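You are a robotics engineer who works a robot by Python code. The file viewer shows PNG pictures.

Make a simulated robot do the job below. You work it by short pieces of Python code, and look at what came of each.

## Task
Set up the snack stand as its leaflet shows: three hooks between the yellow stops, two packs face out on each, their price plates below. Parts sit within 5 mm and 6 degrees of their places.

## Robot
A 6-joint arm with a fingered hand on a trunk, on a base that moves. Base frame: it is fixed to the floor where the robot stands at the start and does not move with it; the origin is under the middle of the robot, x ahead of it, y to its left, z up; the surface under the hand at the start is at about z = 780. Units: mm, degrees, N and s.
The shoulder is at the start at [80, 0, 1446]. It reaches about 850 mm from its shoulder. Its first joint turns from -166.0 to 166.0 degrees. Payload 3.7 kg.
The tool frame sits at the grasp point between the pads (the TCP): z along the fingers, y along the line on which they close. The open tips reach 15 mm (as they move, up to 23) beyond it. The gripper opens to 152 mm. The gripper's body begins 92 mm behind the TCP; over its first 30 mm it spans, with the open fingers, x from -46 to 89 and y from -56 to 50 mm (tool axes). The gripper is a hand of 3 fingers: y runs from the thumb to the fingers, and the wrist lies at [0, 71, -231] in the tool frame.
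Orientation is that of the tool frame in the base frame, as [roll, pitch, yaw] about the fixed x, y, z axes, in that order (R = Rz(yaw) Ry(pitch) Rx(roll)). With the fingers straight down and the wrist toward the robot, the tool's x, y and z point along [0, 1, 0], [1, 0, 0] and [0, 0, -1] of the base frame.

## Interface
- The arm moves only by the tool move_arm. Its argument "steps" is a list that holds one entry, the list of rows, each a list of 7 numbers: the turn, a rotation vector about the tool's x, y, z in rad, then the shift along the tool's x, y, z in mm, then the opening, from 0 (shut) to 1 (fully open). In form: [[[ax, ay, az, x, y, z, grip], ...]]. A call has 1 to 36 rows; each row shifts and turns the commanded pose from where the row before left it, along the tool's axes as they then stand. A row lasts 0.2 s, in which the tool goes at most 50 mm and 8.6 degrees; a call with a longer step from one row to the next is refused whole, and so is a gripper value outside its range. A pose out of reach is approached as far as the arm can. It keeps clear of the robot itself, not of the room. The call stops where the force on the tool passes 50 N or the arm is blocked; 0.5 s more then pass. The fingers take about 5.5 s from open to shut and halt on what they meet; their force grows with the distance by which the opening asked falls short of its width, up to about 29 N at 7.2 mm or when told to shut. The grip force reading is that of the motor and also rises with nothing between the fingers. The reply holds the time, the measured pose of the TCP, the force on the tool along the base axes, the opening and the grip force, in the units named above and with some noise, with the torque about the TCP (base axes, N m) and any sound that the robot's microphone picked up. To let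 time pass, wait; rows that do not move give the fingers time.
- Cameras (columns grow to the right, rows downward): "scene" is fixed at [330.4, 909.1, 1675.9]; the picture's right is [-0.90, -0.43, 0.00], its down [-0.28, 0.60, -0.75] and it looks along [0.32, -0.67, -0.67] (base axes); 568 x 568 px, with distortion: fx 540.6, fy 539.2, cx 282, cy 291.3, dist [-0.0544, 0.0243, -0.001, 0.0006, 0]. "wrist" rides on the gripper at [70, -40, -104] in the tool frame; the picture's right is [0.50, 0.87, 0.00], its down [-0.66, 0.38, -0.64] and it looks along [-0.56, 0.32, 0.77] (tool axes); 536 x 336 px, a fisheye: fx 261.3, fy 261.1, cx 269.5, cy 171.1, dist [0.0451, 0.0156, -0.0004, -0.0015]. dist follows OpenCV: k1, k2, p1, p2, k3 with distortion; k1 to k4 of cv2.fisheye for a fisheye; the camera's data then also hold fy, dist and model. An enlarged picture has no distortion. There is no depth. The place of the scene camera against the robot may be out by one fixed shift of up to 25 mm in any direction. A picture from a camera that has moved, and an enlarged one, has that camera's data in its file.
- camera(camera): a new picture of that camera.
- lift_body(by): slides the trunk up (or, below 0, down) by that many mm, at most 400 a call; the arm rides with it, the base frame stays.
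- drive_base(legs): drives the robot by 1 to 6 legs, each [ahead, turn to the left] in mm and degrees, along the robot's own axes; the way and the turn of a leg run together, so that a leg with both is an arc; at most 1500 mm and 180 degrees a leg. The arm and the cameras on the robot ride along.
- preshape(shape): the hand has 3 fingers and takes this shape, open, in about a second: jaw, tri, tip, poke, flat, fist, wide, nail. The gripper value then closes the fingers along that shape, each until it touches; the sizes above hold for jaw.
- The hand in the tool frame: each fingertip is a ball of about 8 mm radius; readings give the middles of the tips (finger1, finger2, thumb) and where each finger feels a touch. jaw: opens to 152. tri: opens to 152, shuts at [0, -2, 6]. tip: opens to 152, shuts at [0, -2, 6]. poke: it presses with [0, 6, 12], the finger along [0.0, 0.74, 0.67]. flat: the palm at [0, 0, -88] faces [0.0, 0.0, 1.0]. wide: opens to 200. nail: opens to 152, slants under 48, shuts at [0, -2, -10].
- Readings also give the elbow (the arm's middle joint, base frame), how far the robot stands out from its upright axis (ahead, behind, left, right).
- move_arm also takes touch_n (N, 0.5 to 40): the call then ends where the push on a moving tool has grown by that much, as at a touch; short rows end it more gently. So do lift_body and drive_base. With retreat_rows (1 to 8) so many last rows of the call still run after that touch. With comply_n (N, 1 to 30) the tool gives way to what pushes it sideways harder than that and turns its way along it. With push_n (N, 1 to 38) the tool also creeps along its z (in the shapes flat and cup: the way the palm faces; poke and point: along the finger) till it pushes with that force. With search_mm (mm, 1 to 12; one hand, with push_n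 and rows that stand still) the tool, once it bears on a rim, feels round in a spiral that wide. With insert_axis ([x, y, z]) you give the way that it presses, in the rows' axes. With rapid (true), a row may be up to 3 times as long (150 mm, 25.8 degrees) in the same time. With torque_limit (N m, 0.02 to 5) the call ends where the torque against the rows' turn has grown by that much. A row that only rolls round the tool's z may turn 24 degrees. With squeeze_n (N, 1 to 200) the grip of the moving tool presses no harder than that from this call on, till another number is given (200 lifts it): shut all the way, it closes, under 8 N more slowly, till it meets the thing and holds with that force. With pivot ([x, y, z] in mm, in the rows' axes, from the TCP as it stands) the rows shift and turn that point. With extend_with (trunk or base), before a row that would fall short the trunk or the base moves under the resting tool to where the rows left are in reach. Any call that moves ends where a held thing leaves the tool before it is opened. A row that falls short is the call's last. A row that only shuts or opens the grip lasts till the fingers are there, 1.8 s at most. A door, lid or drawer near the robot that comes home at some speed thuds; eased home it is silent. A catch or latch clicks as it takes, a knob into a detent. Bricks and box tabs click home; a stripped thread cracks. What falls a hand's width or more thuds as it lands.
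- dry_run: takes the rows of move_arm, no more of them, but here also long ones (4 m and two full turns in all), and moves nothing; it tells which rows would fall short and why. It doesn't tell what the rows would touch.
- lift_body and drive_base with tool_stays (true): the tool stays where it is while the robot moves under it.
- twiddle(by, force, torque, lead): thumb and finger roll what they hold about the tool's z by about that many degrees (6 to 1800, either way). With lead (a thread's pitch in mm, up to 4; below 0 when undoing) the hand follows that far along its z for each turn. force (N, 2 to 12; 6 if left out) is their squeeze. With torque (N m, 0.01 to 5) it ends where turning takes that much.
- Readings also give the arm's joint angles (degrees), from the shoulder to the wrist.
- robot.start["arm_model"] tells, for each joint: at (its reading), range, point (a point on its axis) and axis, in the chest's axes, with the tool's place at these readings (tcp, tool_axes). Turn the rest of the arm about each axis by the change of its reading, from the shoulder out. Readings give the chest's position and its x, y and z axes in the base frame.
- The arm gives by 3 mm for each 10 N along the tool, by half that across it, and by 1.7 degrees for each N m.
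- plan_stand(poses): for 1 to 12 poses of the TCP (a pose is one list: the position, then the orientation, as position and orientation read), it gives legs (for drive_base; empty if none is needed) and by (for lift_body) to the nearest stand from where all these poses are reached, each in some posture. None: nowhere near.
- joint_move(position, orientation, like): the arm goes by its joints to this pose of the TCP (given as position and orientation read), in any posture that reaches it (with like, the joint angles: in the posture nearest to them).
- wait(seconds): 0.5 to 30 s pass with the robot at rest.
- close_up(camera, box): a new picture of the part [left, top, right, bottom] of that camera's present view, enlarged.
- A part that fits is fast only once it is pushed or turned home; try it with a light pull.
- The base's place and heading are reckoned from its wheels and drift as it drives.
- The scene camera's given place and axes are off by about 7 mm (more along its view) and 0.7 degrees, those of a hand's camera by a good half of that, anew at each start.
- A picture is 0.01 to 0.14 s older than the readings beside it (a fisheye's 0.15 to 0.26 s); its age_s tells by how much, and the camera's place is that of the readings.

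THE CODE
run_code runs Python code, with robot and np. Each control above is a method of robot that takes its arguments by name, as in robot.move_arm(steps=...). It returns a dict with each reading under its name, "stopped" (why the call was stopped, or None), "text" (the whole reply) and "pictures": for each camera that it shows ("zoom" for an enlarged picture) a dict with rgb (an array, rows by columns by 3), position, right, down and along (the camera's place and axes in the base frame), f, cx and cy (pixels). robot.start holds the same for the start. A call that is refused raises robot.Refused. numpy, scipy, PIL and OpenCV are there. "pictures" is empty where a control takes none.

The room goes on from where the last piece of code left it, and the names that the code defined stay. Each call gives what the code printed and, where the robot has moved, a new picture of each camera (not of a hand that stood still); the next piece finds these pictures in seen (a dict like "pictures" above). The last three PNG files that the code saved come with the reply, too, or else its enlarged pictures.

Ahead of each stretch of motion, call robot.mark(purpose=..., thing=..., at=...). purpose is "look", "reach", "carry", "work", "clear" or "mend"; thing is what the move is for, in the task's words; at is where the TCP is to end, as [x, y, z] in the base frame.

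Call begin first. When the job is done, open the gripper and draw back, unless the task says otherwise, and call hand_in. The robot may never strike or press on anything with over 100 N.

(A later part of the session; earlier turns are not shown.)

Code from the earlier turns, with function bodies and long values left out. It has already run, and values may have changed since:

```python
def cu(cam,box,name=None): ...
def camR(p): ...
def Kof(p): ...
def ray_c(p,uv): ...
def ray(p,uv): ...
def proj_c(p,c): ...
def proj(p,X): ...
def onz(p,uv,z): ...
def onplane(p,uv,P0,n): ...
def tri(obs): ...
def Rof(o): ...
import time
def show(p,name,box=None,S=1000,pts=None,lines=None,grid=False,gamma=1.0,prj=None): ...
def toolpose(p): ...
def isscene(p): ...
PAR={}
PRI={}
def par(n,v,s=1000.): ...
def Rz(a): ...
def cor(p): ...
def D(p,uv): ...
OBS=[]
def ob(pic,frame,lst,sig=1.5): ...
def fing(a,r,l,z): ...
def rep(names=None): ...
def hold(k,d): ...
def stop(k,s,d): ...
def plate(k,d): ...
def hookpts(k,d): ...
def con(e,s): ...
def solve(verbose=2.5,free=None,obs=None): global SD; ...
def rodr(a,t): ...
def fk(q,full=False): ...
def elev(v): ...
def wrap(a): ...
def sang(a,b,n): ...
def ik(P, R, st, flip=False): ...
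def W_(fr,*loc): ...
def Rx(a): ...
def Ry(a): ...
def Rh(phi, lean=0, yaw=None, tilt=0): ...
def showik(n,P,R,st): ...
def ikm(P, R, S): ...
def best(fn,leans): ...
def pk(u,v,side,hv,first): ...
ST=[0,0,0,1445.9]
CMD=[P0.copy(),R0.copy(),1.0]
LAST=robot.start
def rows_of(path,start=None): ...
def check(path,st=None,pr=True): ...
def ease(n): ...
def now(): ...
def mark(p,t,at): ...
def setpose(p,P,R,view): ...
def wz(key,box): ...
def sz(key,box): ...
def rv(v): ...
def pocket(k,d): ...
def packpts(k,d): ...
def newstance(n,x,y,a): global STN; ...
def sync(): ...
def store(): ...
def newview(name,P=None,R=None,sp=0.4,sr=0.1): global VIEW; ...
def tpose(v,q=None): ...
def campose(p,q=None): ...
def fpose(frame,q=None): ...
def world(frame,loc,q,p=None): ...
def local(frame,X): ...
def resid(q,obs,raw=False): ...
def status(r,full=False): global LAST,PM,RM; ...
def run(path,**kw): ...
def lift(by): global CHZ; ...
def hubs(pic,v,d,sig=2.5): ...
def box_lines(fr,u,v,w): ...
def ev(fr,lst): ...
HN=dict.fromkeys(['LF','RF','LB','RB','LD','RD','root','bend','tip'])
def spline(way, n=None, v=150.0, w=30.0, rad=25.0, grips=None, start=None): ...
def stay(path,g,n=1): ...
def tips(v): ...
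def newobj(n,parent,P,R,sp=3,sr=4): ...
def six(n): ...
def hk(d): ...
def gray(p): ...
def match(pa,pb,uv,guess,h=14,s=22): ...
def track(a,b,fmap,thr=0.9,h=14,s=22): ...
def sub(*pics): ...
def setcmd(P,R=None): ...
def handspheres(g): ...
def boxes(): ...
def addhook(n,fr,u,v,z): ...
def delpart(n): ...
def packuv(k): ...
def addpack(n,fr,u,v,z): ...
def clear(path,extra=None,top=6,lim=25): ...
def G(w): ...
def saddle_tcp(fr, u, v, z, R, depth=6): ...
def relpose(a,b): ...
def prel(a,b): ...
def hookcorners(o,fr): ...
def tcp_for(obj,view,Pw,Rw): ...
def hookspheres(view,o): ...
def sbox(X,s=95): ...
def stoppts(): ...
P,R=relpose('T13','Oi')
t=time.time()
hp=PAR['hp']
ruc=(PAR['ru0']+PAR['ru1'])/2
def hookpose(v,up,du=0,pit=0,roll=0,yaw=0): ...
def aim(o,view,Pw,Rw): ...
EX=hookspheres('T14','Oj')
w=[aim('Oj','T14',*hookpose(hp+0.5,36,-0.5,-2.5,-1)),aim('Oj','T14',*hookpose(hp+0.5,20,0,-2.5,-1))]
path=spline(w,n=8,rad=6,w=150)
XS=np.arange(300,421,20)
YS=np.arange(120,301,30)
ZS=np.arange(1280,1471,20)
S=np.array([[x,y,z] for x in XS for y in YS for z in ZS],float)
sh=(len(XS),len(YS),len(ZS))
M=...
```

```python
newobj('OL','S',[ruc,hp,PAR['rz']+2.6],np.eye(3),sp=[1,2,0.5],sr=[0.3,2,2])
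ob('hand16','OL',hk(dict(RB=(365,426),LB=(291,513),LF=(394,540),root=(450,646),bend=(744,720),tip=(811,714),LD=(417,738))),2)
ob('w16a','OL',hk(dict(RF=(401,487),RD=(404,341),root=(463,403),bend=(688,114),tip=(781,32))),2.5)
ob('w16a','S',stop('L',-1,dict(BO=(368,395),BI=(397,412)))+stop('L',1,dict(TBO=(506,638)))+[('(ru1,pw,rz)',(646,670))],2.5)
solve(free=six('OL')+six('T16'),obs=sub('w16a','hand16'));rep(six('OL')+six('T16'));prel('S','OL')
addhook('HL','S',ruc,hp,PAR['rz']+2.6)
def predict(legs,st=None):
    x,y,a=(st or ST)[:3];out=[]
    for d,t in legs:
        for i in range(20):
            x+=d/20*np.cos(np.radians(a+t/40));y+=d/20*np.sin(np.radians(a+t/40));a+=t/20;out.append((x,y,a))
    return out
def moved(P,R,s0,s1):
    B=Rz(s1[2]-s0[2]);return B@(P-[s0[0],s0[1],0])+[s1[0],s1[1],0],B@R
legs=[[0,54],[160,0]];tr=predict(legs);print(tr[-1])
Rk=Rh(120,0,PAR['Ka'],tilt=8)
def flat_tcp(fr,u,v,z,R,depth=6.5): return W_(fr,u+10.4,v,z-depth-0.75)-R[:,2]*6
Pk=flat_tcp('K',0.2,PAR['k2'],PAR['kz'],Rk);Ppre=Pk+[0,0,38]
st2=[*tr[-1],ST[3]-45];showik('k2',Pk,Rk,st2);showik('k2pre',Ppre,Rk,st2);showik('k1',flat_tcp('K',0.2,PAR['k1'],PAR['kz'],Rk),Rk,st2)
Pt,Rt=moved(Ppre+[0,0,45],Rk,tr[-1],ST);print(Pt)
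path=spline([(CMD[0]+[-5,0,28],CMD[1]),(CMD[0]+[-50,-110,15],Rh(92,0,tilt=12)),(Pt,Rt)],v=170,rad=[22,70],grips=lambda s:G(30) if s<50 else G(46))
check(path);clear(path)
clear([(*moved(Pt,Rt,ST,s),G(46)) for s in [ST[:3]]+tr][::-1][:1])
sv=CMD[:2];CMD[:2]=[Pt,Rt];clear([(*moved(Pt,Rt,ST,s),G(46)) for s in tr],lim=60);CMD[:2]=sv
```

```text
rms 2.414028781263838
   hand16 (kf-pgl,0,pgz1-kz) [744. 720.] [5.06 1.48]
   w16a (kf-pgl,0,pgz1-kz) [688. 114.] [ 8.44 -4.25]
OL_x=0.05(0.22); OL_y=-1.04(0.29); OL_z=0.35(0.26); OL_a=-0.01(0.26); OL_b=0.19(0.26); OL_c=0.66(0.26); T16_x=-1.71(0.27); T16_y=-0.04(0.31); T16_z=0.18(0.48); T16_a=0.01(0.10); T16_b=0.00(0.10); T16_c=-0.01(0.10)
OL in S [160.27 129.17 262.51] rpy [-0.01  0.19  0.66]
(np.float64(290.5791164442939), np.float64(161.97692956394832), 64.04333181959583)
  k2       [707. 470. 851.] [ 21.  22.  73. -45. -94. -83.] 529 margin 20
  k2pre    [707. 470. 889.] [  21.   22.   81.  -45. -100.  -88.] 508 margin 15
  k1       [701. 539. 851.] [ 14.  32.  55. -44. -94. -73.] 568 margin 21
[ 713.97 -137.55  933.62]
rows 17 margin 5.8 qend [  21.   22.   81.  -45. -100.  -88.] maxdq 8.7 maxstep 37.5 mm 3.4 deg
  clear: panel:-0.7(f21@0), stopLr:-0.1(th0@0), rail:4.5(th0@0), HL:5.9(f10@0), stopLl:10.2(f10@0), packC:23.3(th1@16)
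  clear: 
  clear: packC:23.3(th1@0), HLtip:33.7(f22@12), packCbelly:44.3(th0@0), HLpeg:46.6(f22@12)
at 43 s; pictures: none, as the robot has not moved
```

```python
mark('reach','second hook',Pt)
r=run(path)
def drive(legs,name):
    r=robot.drive_base(legs=legs); x,y,a=r['robot x, y, heading']; print('odom',x,y,a,r['stopped'])
    newstance(name,x,y+1,a+0.4); PRI[name+'x']=(x,12);PRI[name+'y']=(y,12);PRI[name+'a']=(a,2); sync();status(r);return r
if not r['stopped']:
    mark('reach','second hook',Ppre)
    r=drive(legs,'B2')
    newview('T17')
    pts=np.vstack([ev('K',hookpts(k,HN)) for k in('k1','k2')])
    show(cor(wz('w17a',[180,0,400,170])),'a.png',gamma=0.8,pts=pts)
    show(cor(sz('hand17',sbox(CMD[0]))),'b.png',gamma=0.6,pts=tips('T17'))
```

```text
rows 17 margin 5.8 qend [  21.   22.   81.  -45. -100.  -88.] maxdq 8.7 maxstep 37.5 mm 3.4 deg
time_s: 46.6 | position: [711.2, -138.0, 932.3] | orientation: [-176.1, 7.3, 160.6] | force: [-0.4, -0.3, -1.3] | wrist_torque: [0.0, 0.0, -0.04] | grip_width: 44.4 | grasp_force: 0.1 | fingertips: [[27.5, 16.2, 6.0], [-26.5, 14.3, 6.5], [-0.3, -31.0, 5.4]] | joint angles: [20.6, 22.1, 0.0, 80.2, -45.1, -99.4, -87.6] | trunk travel left (down, up): [-797.0, 43.0]
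  cmd [ 713.97 -137.55  933.62] fk err [ 1.13  1.22 -2.38] [ 0.04 -0.37 -0.04] read err [-2.77 -0.45 -1.32] [-0.01 -0.4  -0.48]
odom 289.6 165.7 62.8 None
time_s: 50.9 | position: [715.9, 466.2, 931.3] | orientation: [-176.0, 7.1, -146.4] | force: [0.8, -0.3, -0.3] | wrist_torque: [-0.02, 0.02, 0.0] | grip_width: 44.4 | grasp_force: 0.1 | fingertips: [[27.5, 16.2, 6.0], [-26.5, 14.3, 6.5], [-0.3, -31.0, 5.4]] | joint angles: [20.5, 22.2, 0.0, 80.0, -45.2, -99.5, -87.7] | trunk travel left (down, up): [-797.0, 43.0]
  cmd [710.05 468.24 934.21] fk err [-0.78  1.8  -2.49] [ 0.1  -0.07  0.04] read err [ 5.85 -2.04 -2.91] [ 0.12 -0.14 -0.65]
at 51 s; pictures: scene, wrist, a.png, b.png
```

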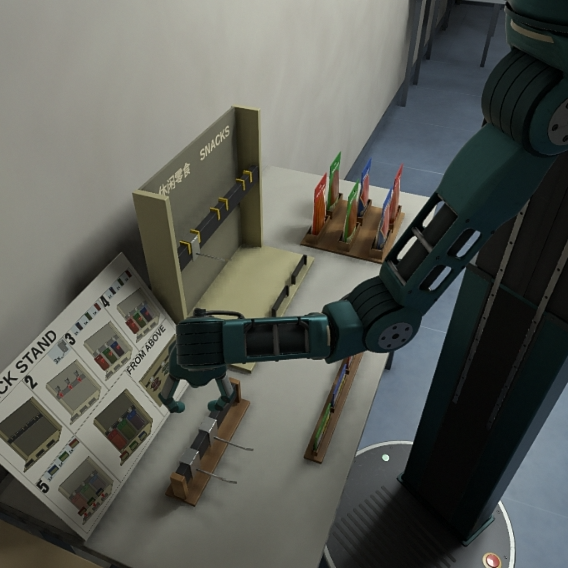

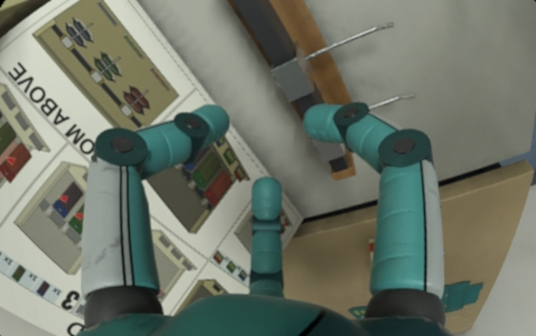

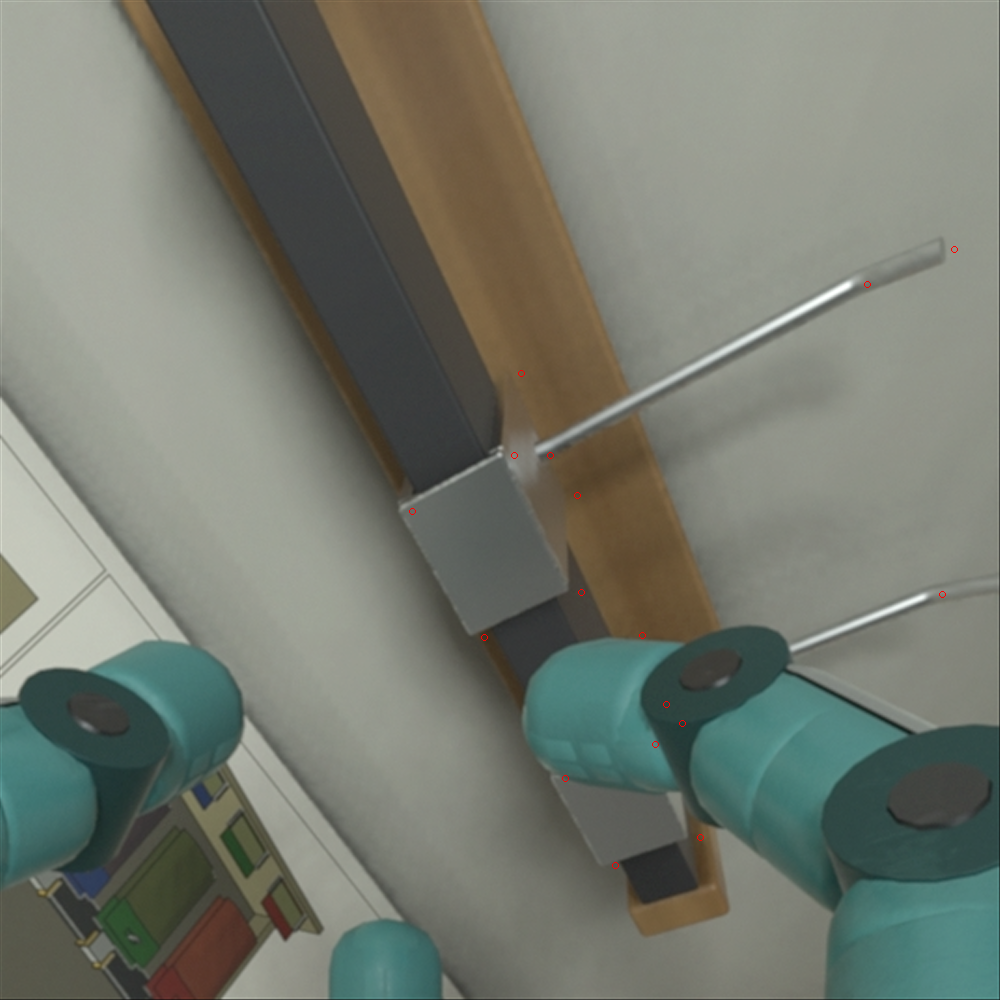

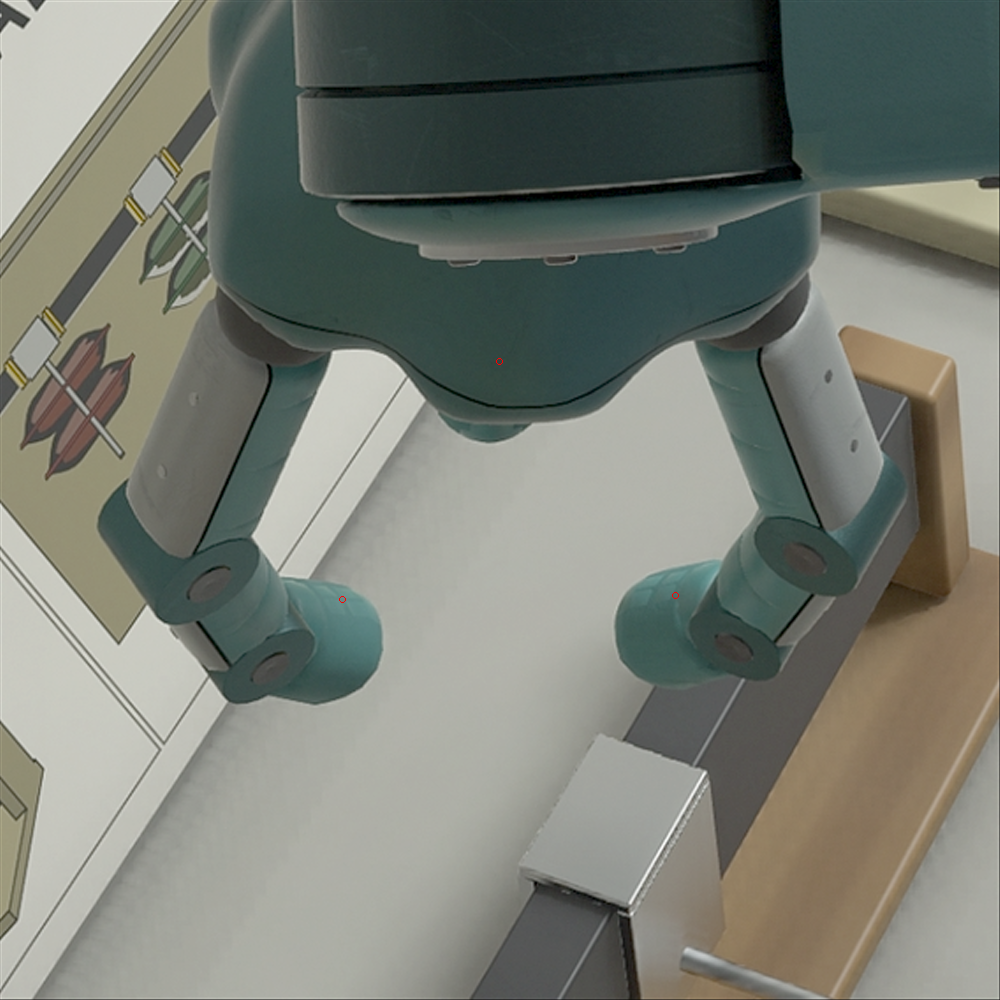

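```python
ob('w17a','K',hookpts('k2',dict(RB=(399,508),RF=(502,453),LB=(471,634),LF=(568,589),root=(538,452),bend=(860,282),tip=(944,250)))+hookpts('k1',dict(RB=(551,775),LB=(602,864),LF=(686,838),bend=(932,596))),2.5)
ob('w17a','K',[('(-krd,kpi,krz)',(697,889)),('(krd,kpi,krz)',(642,905))],2.5)
for n,v in dict(m1r=56,m1z=-41,m2r=46,m2z=-8.5).items(): par(n,v,1)
def hubs31(pic,v,d,sig=2.5):
    E=dict(a1='fing(30,m1r,h1l,m1z)',a2='fing(30,m2r,h2l,m2z)',b1='fing(150,m1r,-h1l,m1z)',b2='fing(150,m2r,-h2l,m2z)',c1='fing(30,m1r,-h1l,m1z)',c2='fing(30,m2r,-h2l,m2z)')
    ob(pic,v,[(E[k],uv) for k,uv in d.items()],sig)
hubs31('hand17','T17',dict(a1=(805,559),a2=(734,650),b1=(210,582),b2=(272,668)));hubs31('w17a','T17',dict(c1=(938,796),c2=(709,668)),3)
for a in 'xyz': par('T17_'+a,0,1 if a=='z' else 0.5)
solve(free=['B2x','B2y','B2a','B2z','m1r','m1z','m2r','m2z']+six('T17'),obs=sub('w17a','hand17'));sync();rep(['B2x','B2y','B2a','B2z','m1r','m1z','m2r','m2z']+six('T17'));print(local('K',tpose('T17')[0]))
Rk=Rh(120,0,PAR['Ka'],tilt=8);Pk=flat_tcp('K',0.2,PAR['k2'],PAR['kz'],Rk)
def off(v): return np.array([PAR[v+'_x'],PAR[v+'_y'],PAR[v+'_z']])
mark('reach','second hook',Pk)
r=lift(-45)
path=spline([(Pk-off('T17')+[0,0,18],Rk),(Pk-off('T17'),Rk)],n=5,rad=10);clear(path)
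r=run(path)
newview('T18',sp=1.5)
pts=np.vstack([ev('K',hookpts(k,HN)) for k in('k1','k2')])
show(cor(wz('w18a',[190,35,440,275])),'a.png',gamma=0.8,pts=pts)
```

```text
rms 2.9146717037228984
   hand17 fing(30,m2r,h2l,m2z) [734. 650.] [ 4.52 -4.46]
   hand17 fing(150,m1r,-h1l,m1z) [210. 582.] [6.78 1.62]
B2x=292.46(1.15); B2y=164.40(1.35); B2a=63.98(0.18); B2z=-0.40(0.45); m1r=57.89(0.19); m1z=-42.51(0.32); m2r=47.19(0.24); m2z=-8.33(0.45); T17_x=0.00(0.50); T17_y=-0.00(0.50); T17_z=-1.59(0.52); T17_a=-0.13(0.09); T17_b=0.18(0.08); T17_c=0.00(0.10)
[ 12.15   1.7  152.65]
time_s: 52.1 | position: [716.0, 466.1, 887.2] | orientation: [-176.0, 7.2, -146.4] | force: [-0.3, -0.2, 0.0] | wrist_torque: [0.02, 0.0, -0.03] | grip_width: 44.4 | grasp_force: 0.1 | fingertips: [[27.5, 16.2, 6.0], [-26.5, 14.3, 6.5], [-0.3, -31.0, 5.4]] | joint angles: [20.5, 22.3, 0.0, 80.1, -45.3, -99.5, -87.8] | trunk travel left (down, up): [-752.0, 88.0]
  cmd [708.77 471.62 888.81] fk err [ 0.2   2.24 -1.11] [ 0.12 -0.23  0.09] read err [ 7.23 -5.52 -1.61] [ 0.17 -0.22 -1.42]
  clear: k2:1.7(f10@4), krail:5.0(f10@4), k2peg:16.9(f10@4), k1:19.5(f20@4)
rows 5 margin 15.6 qend [ 21.  21.  74. -45. -95. -83.] maxdq 2.0 maxstep 10.9 mm 0.0 deg
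time_s: 53.3 | position: [713.8, 462.4, 850.2] | orientation: [-175.9, 7.1, -146.3] | force: [-0.6, 0.1, 0.1] | wrist_torque: [0.01, -0.02, 0.01] | grip_width: 44.4 | grasp_force: 0.0 | fingertips: [[27.5, 16.2, 6.0], [-26.5, 14.3, 6.5], [-0.3, -31.0, 5.4]] | joint angles: [20.6, 21.7, 0.0, 73.1, -44.6, -94.2, -82.4] | trunk travel left (down, up): [-752.0, 88.0]
  cmd [706.54 469.67 852.2 ] fk err [ 0.57  1.69 -1.28] [ 0.12 -0.14 -0.12] read err [ 7.26 -7.27 -2.  ] [ 0.03 -0.19 -1.4 ]
at 53 s; pictures: scene, wrist, a.png
```

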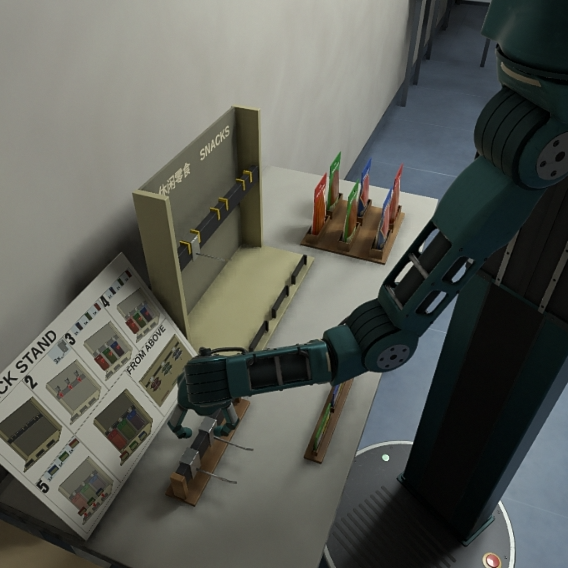

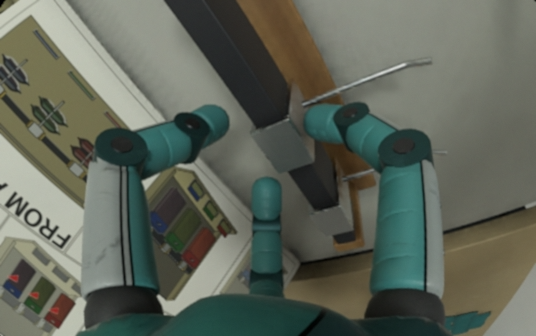

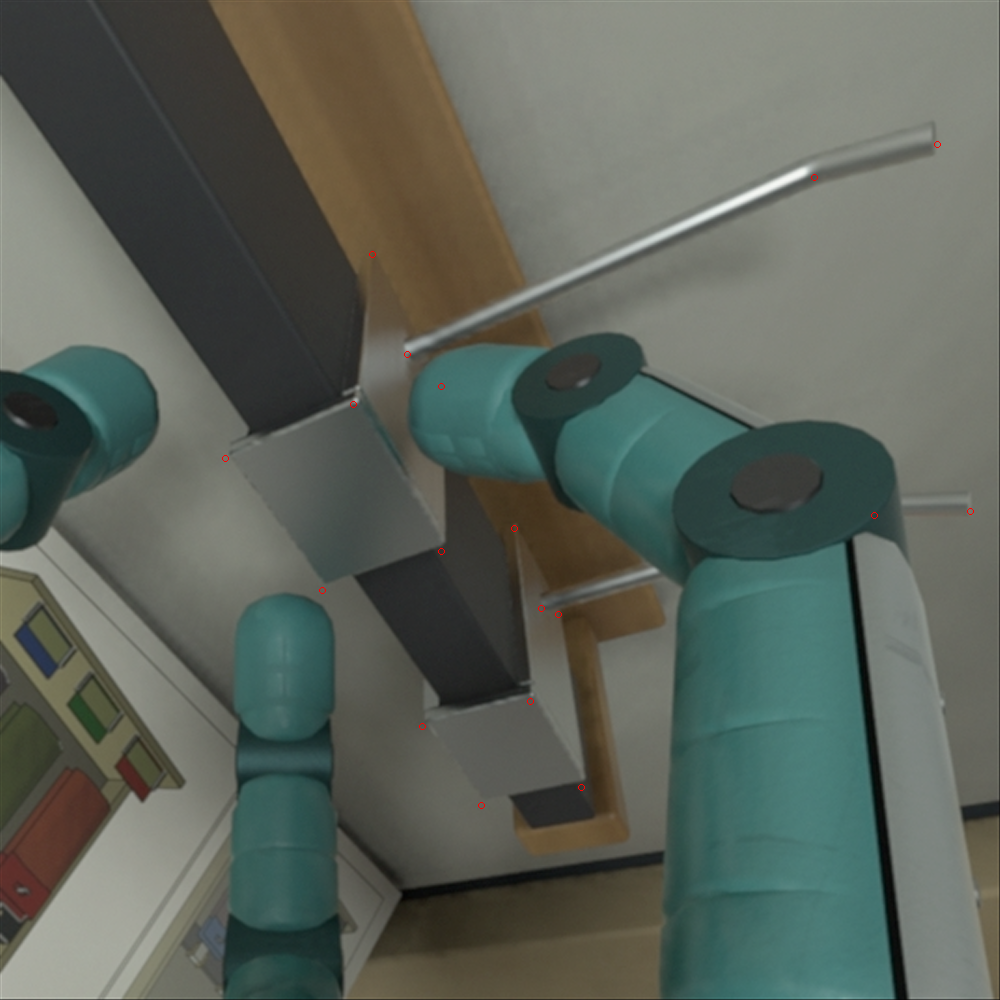

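```python
ob('w18a','K',hookpts('k2',dict(RB=(229,452),RF=(358,399),LB=(326,584),LF=(445,544),root=(409,348),bend=(815,170),tip=(935,137)))+hookpts('k1',dict(RB=(424,717),RF=(532,693),LF=(584,780),root=(543,601),tip=(969,502))),2.5)
solve(free=six('T18'),obs=sub('w18a'));rep(six('T18'));print(local('K',tpose('T18')[0]),local('K',Pk));print(local('K',tips('T18')))
d=Pk-tpose('T18')[0];print(d)
path=[(CMD[0]+d*s,CMD[1],CMD[2]) for s in(0.5,1)] if np.linalg.norm(d)>1.2 else []
r=run(stay(path,0,1),squeeze_n=8)
newview('T19',sp=1.5)
show(wz('w19a',[190,35,440,275]),'a.png',gamma=0.8);show(sz('hand19',sbox(CMD[0]+[-25,0,-10])),'b.png',gamma=0.6)
```

```text
rms 1.0601517382247967
T18_x=0.44(0.13); T18_y=0.09(0.24); T18_z=1.57(0.31); T18_a=0.05(0.09); T18_b=0.03(0.09); T18_c=-0.05(0.08)
[10.2 -0.  74.2] [ 9.76 -0.06 71.04]
[[-20.57   0.32  63.83]
 [ 26.77  25.62  69.97]
 [ 26.53 -26.71  71.01]]
[-0.43 -0.09 -3.16]
rows 3 margin 20.6 qend [ 21.  21.  73. -45. -94. -83.] maxdq 0.3 maxstep 1.6 mm 0.0 deg
time_s: 56.2 | position: [714.4, 462.3, 846.5] | orientation: [-175.9, 7.1, -146.3] | force: [2.5, 0.3, -0.8] | wrist_torque: [-0.02, 0.02, -0.02] | grip_width: 20.8 | grasp_force: 7.8 | fingertips: [[25.2, 13.7, 6.1], [-8.3, 4.5, 6.9], [0.7, -13.0, 4.4]] | touch: [[20.1, 11.1, 7.2], [-4.0, 8.2, 5.0], [6.1, -10.6, 2.8]] | joint angles: [20.5, 21.8, 0.0, 72.1, -44.6, -93.6, -81.7] | trunk travel left (down, up): [-752.0, 88.0]
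  cmd [706.11 469.58 849.05] fk err [ 0.88  2.47 -1.92] [ 0.1  -0.18 -0.1 ] read err [ 8.29 -7.28 -2.55] [ 0.03 -0.19 -1.4 ]
at 56 s; pictures: scene, wrist, a.png, b.png
```

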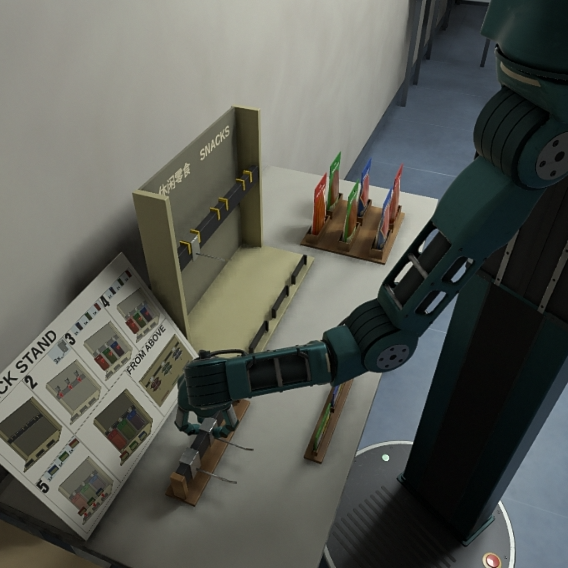

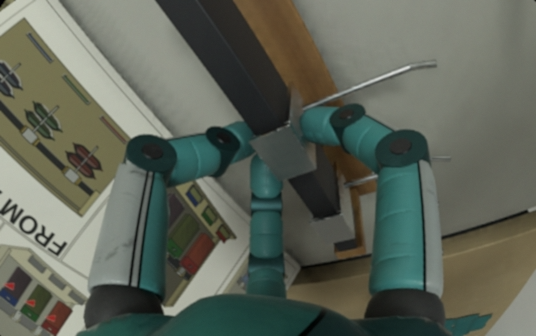

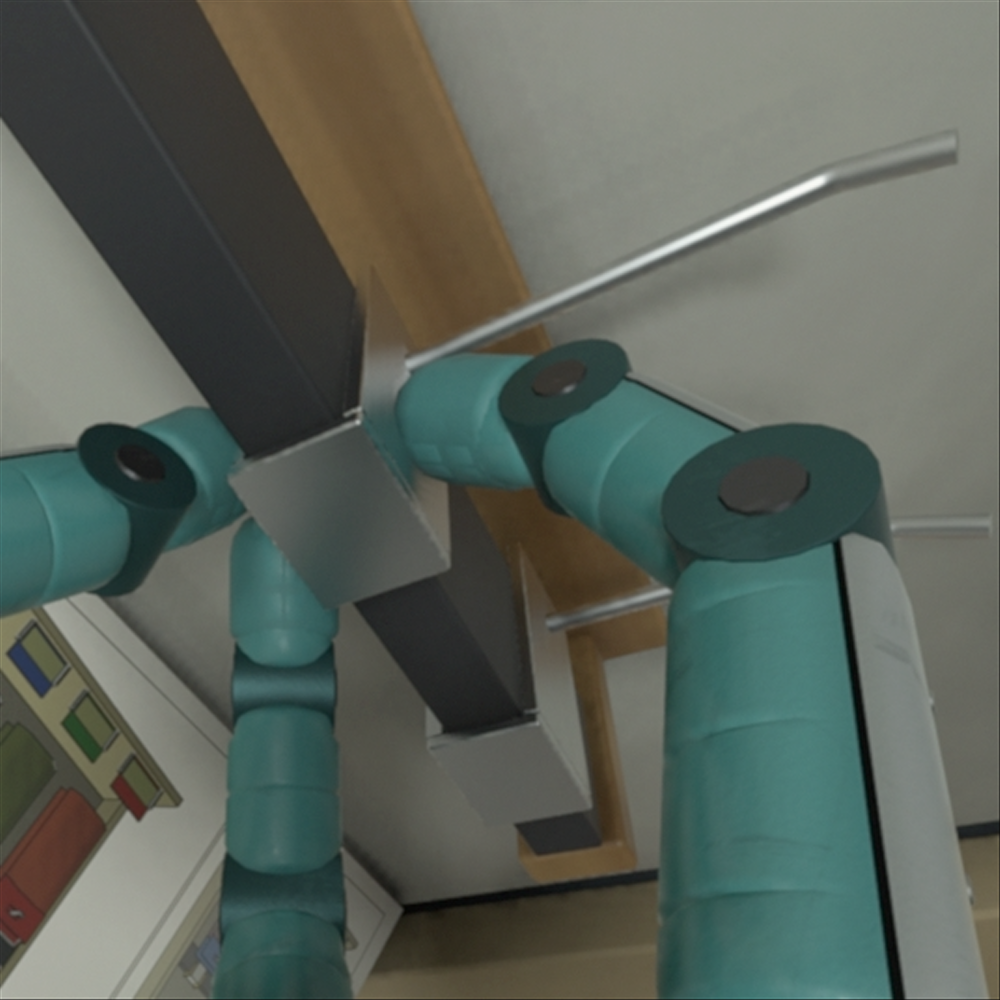

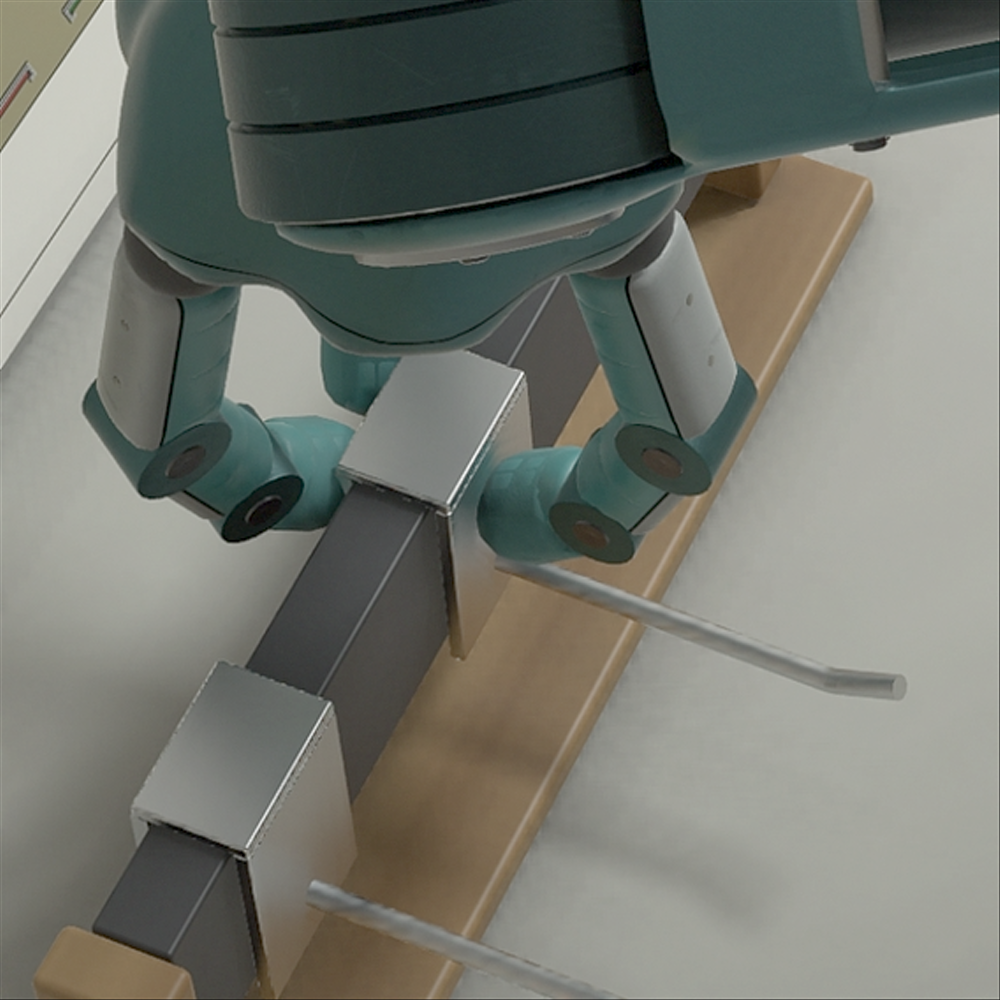

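```python
delpart('k2')
mark('carry','second hook',W_('S',170,-hp,262))
r=run(spline([(CMD[0]+[0,0,32],CMD[1])],n=5))
newview('T20',sp=1.5)
show(wz('w20a',[190,35,440,275]),'a.png',gamma=0.8);show(sz('hand20',sbox(CMD[0]+[-25,0,-10])),'b.png',gamma=0.6)
```

```text
rows 5 margin 15.9 qend [ 21.  21.  80. -45. -99. -88.] maxdq 2.0 maxstep 9.5 mm 0.0 deg
time_s: 57.6 | position: [712.7, 461.2, 880.2] | orientation: [-175.9, 7.1, -146.3] | force: [-0.2, 0.5, -1.4] | wrist_torque: [-0.01, -0.03, -0.02] | grip_width: 19.9 | grasp_force: 5.4 | fingertips: [[25.6, 14.7, 6.4], [-8.0, 4.8, 4.8], [-0.7, -11.6, 4.5]] | touch: [[20.1, 11.4, 6.8], [-2.7, 8.2, 4.6], [6.3, -7.6, 4.4]] | joint angles: [20.5, 21.4, 0.0, 79.8, -45.1, -98.8, -87.0] | trunk travel left (down, up): [-752.0, 88.0]
  cmd [706.11 469.58 881.05] fk err [-0.99  1.06 -1.53] [ 0.08 -0.07 -0.02] read err [ 6.59 -8.38 -0.85] [ 0.03 -0.19 -1.4 ]
at 58 s; pictures: scene, wrist, a.png, b.png
```

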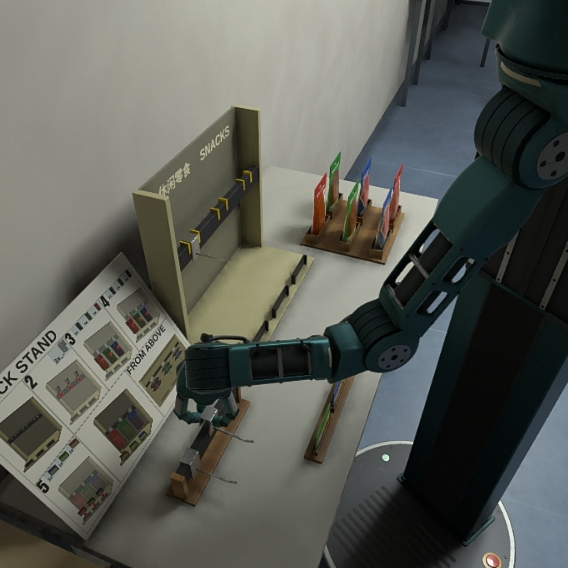

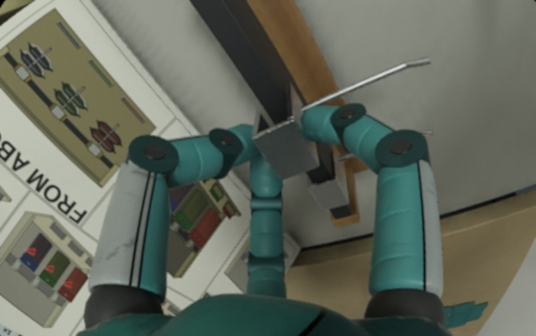

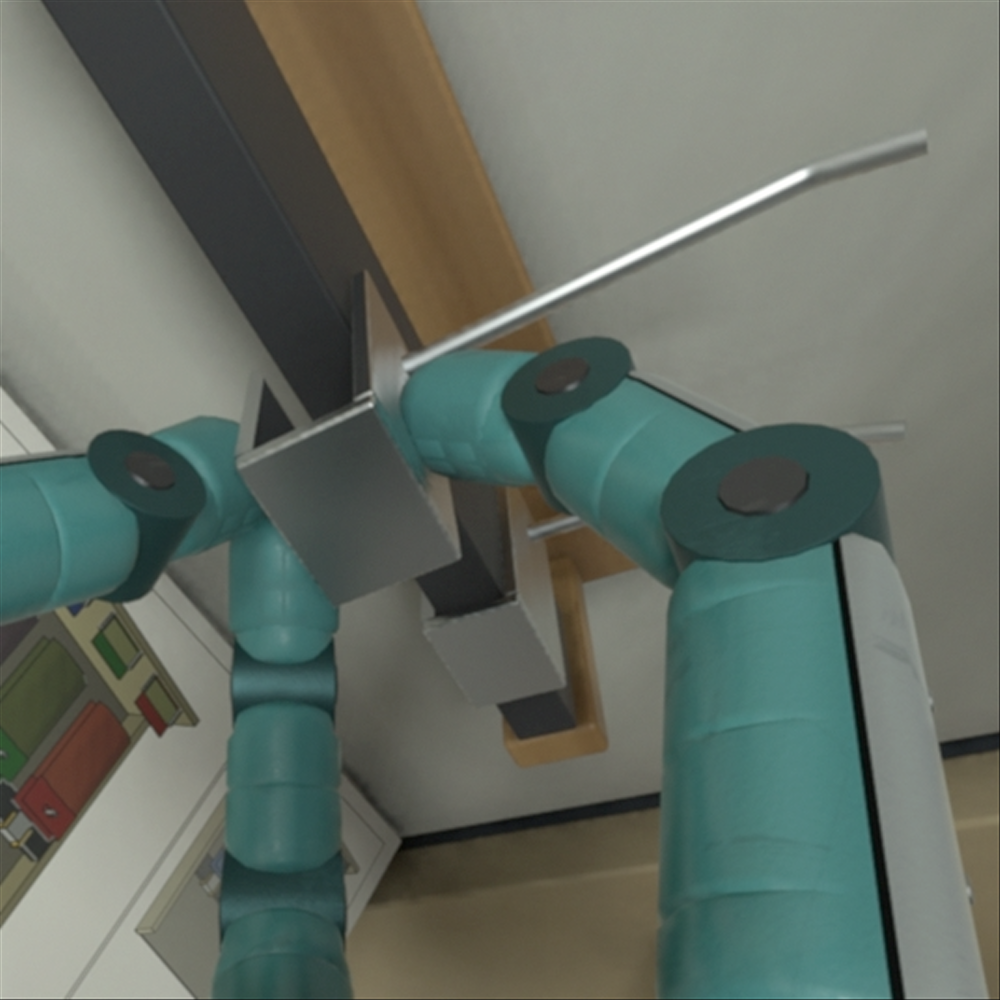

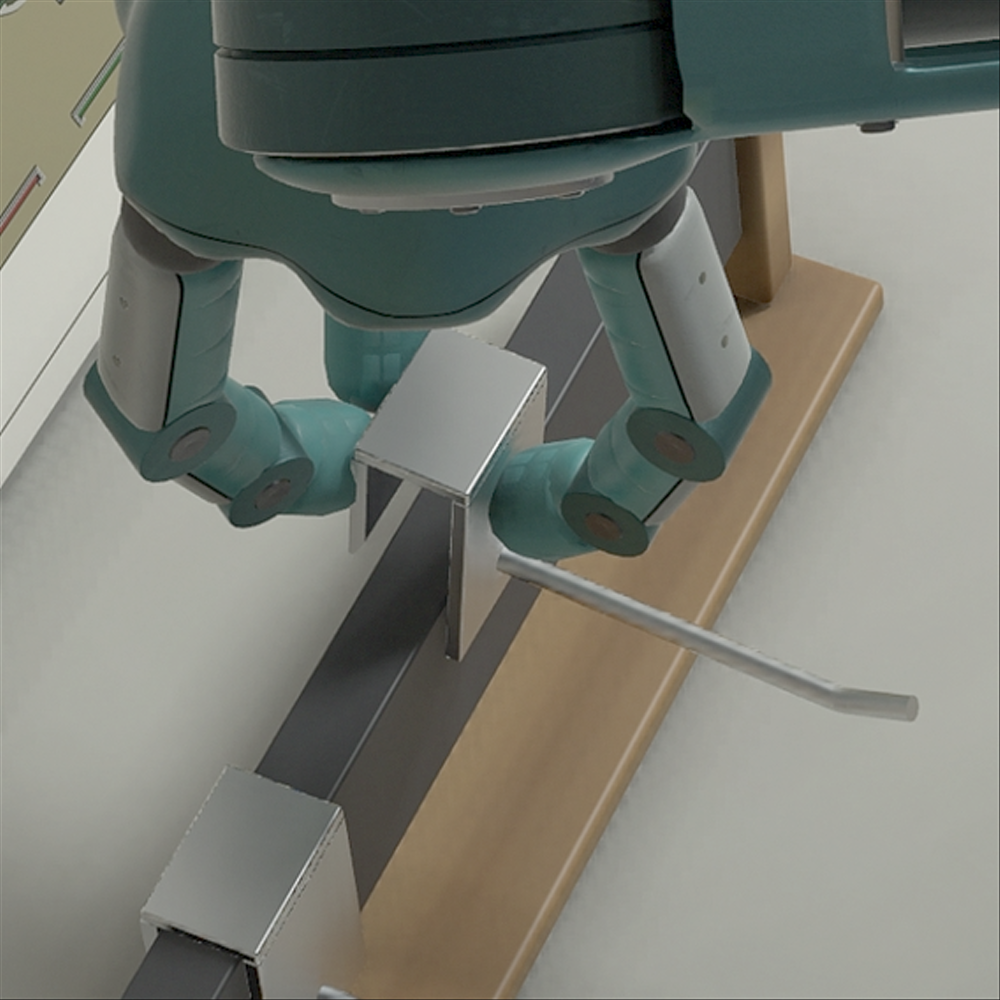

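```python
ob('w20a','K',hookpts('k1',dict(RB=(423,629),RF=(517,600),LF=(564,688),LB=(473,708),root=(530,532),tip=(905,431)))+[('(-krd,kpi,krz)',(576,728)),('(krd,kpi,krz)',(520,741))],2.5)
P,R=fpose('T20');newobj('Ok','T20',R.T@(W_('K',-2,0,104)-P),R.T@Rz(PAR['Ka']),5,10)
ob('w20a','Ok',hk(dict(RB=(237,469),RF=(371,404),LF=(460,558),LB=(333,607),root=(406,365),bend=(813,176),tip=(926,142),RD=(365,269))),2.5)
ob('hand20','Ok',hk(dict(RF=(546,366),LB=(354,447),LF=(466,494),root=(502,560),bend=(838,699),tip=(912,708),LD=(459,661))),2)
solve(free=six('Ok')+six('T20'),obs=sub('w20a','hand20'));rep(six('Ok')+six('T20'));prel('K','Ok');print(local('Ok',tips('T20')))
_hs=handspheres
def handspheres(g):
    if g>0 or FING is None: return _hs(g)
    out=None
    for nm,r in zip(('f1','f2','th'),FING):
        S,N=_hs((r-8)/76)
        if out is None: out=S.copy()
        m=np.array([n.startswith(nm) for n in N]);out[m]=S[m]
    return out,N
FING=[np.hypot(*t[:2]) for t in LAST['fingertips']]
EX=hookspheres('T20','Ok')
for up,pit in((28,-5),(21,-5),(21,-7),(10,-7),(10,-9)):
    P,R=tcp_for('Ok','T20',*hookpose(-hp,up,0,pit));print(up,pit,local('S',P),end='');clear([(P,R,0)],EX)
Pp,Rp=tcp_for('Ok','T20',*hookpose(-hp,42,-9,-5))
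path=spline([(CMD[0]+[-3,0,50],CMD[1]),(W_('S',50,190,275),Rh(120,0,tilt=16)),(W_('S',115,-hp+15,308),Rp),(Pp,Rp)],v=170,rad=[35,110,45])
clear(path,EX);mark('carry','second hook',Pp);r=run(path)
newview('T21',sp=2)
show(cor(wz('w21a',[190,35,440,275])),'a.png',gamma=0.7,pts=stoppts());show(sz('hand21',sbox(CMD[0]+[-30,0,-20])),'b.png',gamma=0.6)
```

```text
rms 2.0698344186646755
Ok_x=-1.89(0.20); Ok_y=-1.55(0.28); Ok_z=2.39(0.42); Ok_a=2.57(0.39); Ok_b=-5.56(0.23); Ok_c=-0.26(0.22); T20_x=-0.35(0.17); T20_y=-1.44(0.33); T20_z=-1.13(0.35); T20_a=0.02(0.10); T20_b=0.03(0.10); T20_c=0.06(0.09)
Ok in K [ -4.35  -2.97 105.27] rpy [ 2.61 -5.52 -0.33]
[[-16.56   0.65 -13.87]
 [ 17.34   9.23 -11.2 ]
 [ 19.32  -8.58 -10.02]]
28 -5 [ 170.48 -128.96  285.06]  clear: panel:-1.4(body@0), rail:-0.2(held@0), stopRl:3.6(held@0), stopRr:3.6(held@0), postR:14.2(cam@0)
21 -5 [ 170.48 -128.96  278.06]  clear: panel:-1.4(body@0), rail:-0.2(held@0), stopRl:3.6(held@0), stopRr:3.6(held@0), postR:14.2(cam@0)
21 -7 [ 169.57 -128.96  278.52]  clear: rail:-0.8(held@0), panel:3.2(body@0), stopRr:3.6(held@0), stopRl:3.6(held@0), postR:16.2(th1@0)
10 -7 [ 169.57 -128.96  267.52]  clear: rail:-1.0(held@0), stopRl:0.9(f20@0), stopRr:2.2(th0@0), panel:3.2(body@0), postR:16.2(th1@0)
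10 -9 [ 168.65 -128.96  267.99]  clear: rail:-1.6(held@0), stopRl:0.2(f20@0), stopRr:1.7(th0@0), panel:7.8(body@0), postR:16.2(th1@0)
  clear: krail:0.3(held@0), stopRl:7.6(held@21), stopRr:7.6(held@21), panel:8.0(body@21), rail:8.8(held@21), postR:16.2(th1@21)
rows 22 margin 8.4 qend [  87.   54.   61.  -20.  -73. -148.] maxdq 8.2 maxstep 44.1 mm 1.2 deg
time_s: 62.5 | position: [897.9, -56.8, 1077.6] | orientation: [-174.0, 5.5, -145.9] | force: [0.7, -0.4, -0.3] | wrist_torque: [0.0, -0.02, -0.01] | grip_width: 21.0 | grasp_force: 6.4 | fingertips: [[24.7, 15.9, 6.6], [-8.1, 5.0, 4.2], [-0.7, -11.6, 4.5]] | touch: [[19.9, 12.3, 5.5], [-2.8, 8.4, 4.5], [6.9, -8.5, 4.1]] | joint angles: [87.1, 53.8, 0.0, 61.5, -19.5, -73.2, -147.8] | trunk travel left (down, up): [-752.0, 88.0]
  cmd [ 902.95  -45.05 1078.63] fk err [-0.12  1.44 -1.31] [ 0.17 -0.19 -0.05] read err [ -5.05 -11.75  -1.03] [ 0.19 -0.32 -1.36]
at 62 s; pictures: scene, wrist, a.png, b.png
```

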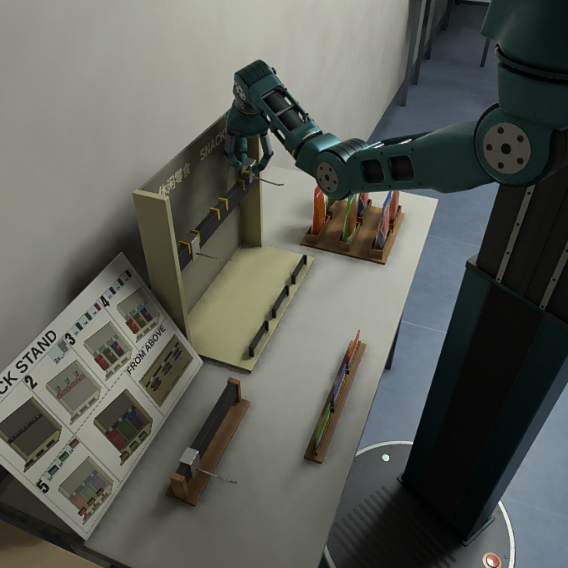

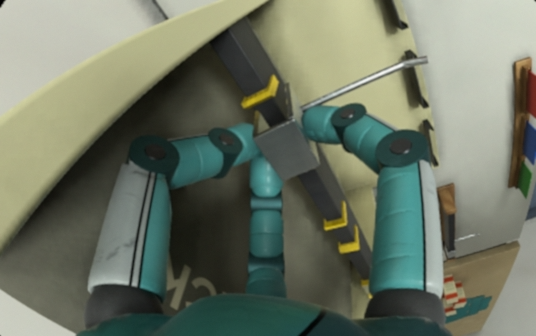

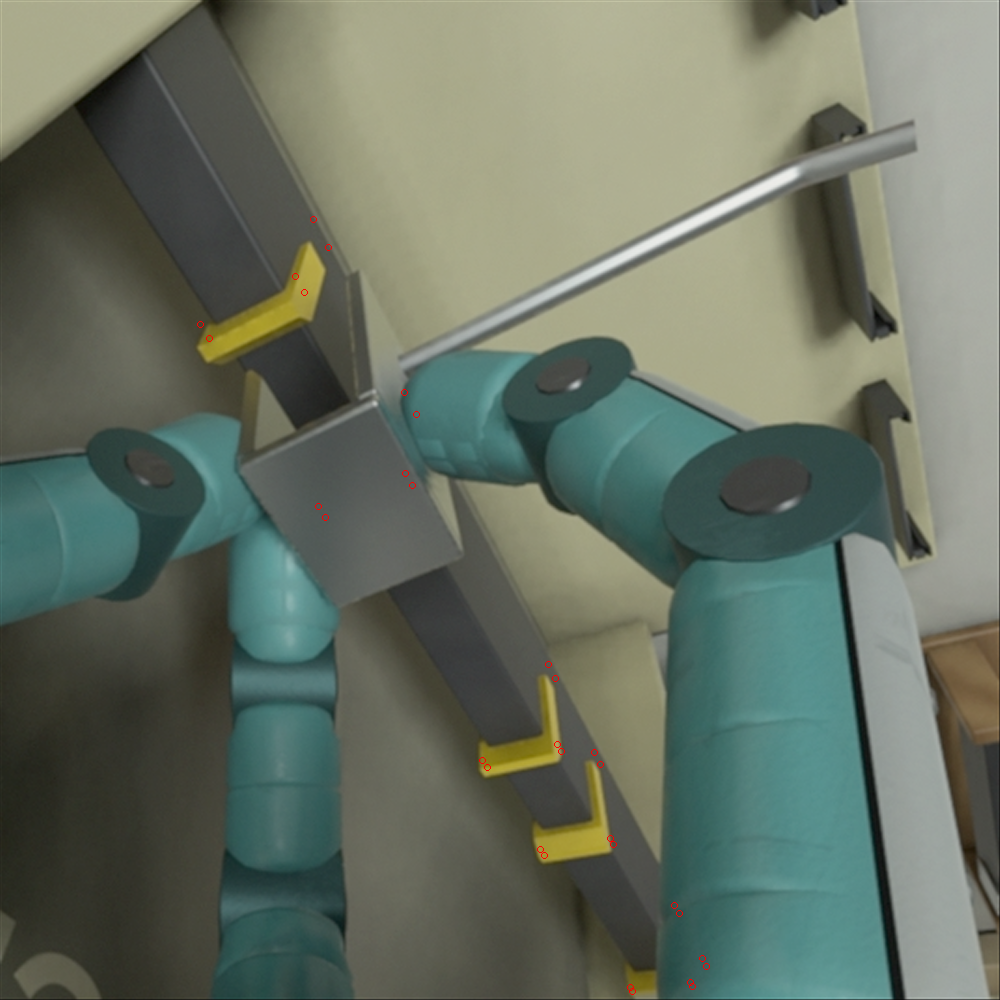

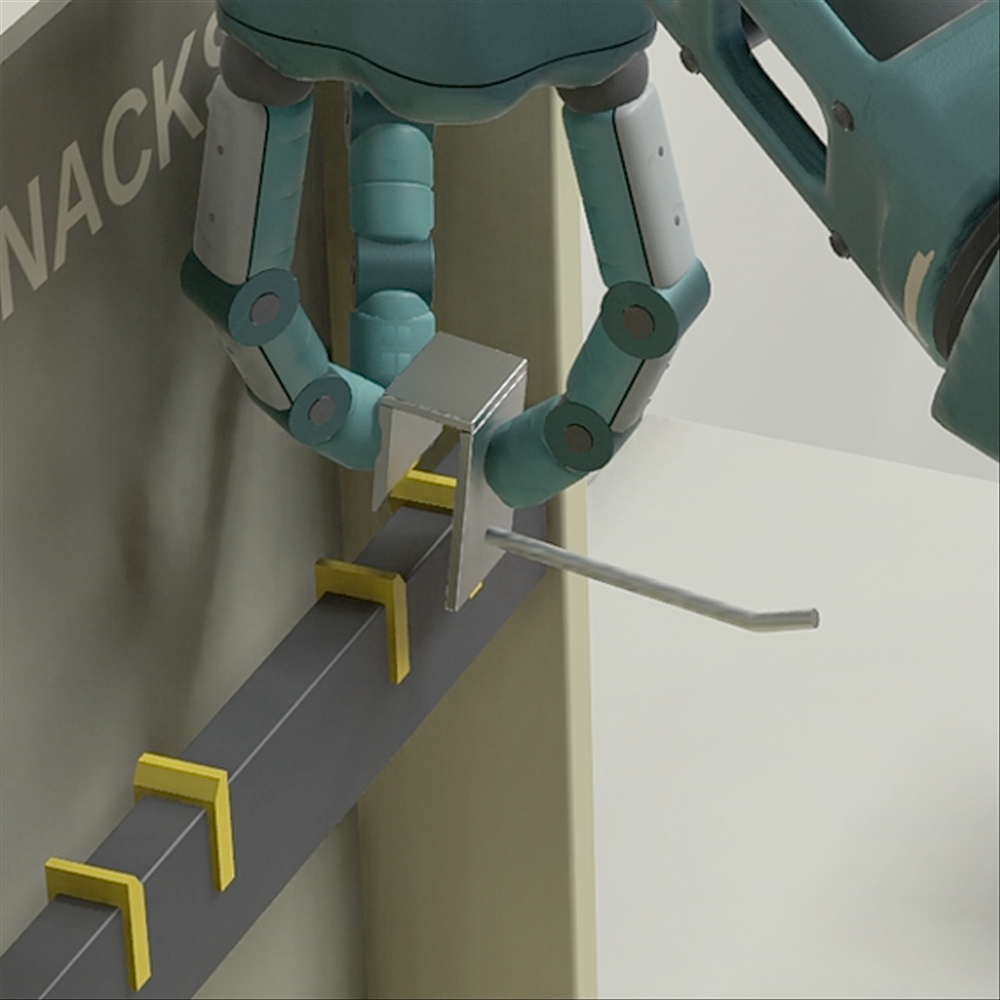

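```python
ob('w21a','S',stop('R',-1,dict(BO=(310,241),BI=(326,270),TBO=(198,349),TBI=(208,363),TFO=(291,301)))+stop('M',-1,dict(BO=(545,675),TBI=(484,777),TFI=(557,762)))+stop('M',1,dict(BI=(592,761),TBO=(540,864),TFO=(610,851)))+[('(ru0,-pw,rz)',(146,50),4)]+hold('M',dict(RFB=(839,103),RBB=(812,117),LFT=(896,331),LBT=(871,342)))+hold('L',dict(RFB=(885,379),RBB=(863,387),LFT=(931,555),LBT=(910,561))),2.5)
OBS[:]=[o for o in OBS if not(o[0]=='w21a' and o[2]=='(ru0,-pw,rz)')]
P,R=relpose('T20','Ok');newobj('Ol','T21',P,R,5,10)
ob('w21a','Ol',hk(dict(RB=(241,468),RF=(375,400),LF=(463,555),LB=(336,607),root=(402,364),bend=(803,173),tip=(915,137),RD=(359,270))),2.5)
ob('hand21','Ol',hk(dict(RB=(440,331),RF=(527,360),LB=(379,396),LF=(470,423),root=(490,537),bend=(753,622),tip=(814,619),LD=(455,612))),2)
for a in 'xyz': par('T21_'+a,0,0.7)
solve(free=six('Ol')+six('T21')+six('T17')+['B2x','B2y','B2a'],obs=sub('w21a','hand21','w17a','hand17'));sync();rep(six('Ol')+six('T21')+['B2x','B2y','B2a']);prel('S','Ol');print(local('Ol',tips('T21')))
EX=hookspheres('T21','Ol')
for up,pit in((28,-7),(21,-7),(21,-8),(12,-8.5)):
    P,R=tcp_for('Ol','T21',*hookpose(-hp,up,0,pit));print(up,pit,local('S',P),np.degrees(np.arcsin((Rz(-PAR['Sa'])@R)[0,2])),end='');clear([(P,R,0)],EX)
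```

```text
rms 2.2232342958674285
   hand17 fing(30,m2r,h2l,m2z) [734. 650.] [ 4.88 -4.17]
   hand17 fing(150,m1r,-h1l,m1z) [210. 582.] [7.   0.52]
Ol_x=-0.50(0.16); Ol_y=0.23(0.24); Ol_z=-0.08(0.34); Ol_a=-1.41(0.44); Ol_b=-1.58(0.21); Ol_c=-0.26(0.24); T21_x=0.29(0.58); T21_y=-1.46(0.47); T21_z=-0.51(0.32); T21_a=0.08(0.07); T21_b=-0.01(0.06); T21_c=-0.02(0.08); B2x=291.14(0.46); B2y=165.37(0.72); B2a=63.72(0.07)
Ol in S [ 145.58 -133.    303.53] rpy [-1.31 -6.59 -0.52]
[[-16.27   2.16 -13.56]
 [ 17.46   9.59 -10.79]
 [ 19.57  -8.47 -10.7 ]]
28 -7 [ 169.92 -128.98  285.3 ] 7.8823803506809655  clear: rail:-0.8(held@0), panel:-0.0(body@0), stopRl:3.6(held@0), stopRr:3.6(held@0), postR:15.1(cam@0)
21 -7 [ 169.92 -128.98  278.3 ] 7.8823803506809655  clear: rail:-0.8(held@0), panel:-0.0(body@0), stopRl:3.6(held@0), stopRr:3.6(held@0), postR:15.1(cam@0)
21 -8 [ 169.47 -128.98  278.54] 8.882185530531562  clear: rail:-1.0(held@0), panel:2.3(body@0), stopRl:3.6(held@0), stopRr:3.6(held@0), postR:15.3(th1@0)
12 -8.5 [ 169.24 -128.98  269.66] 9.38208772883123  clear: rail:-1.2(held@0), stopRl:0.6(f20@0), stopRr:2.5(th0@0), panel:3.4(body@0), postR:15.3(th1@0)
at 62 s; pictures: none, as the robot has not moved
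```

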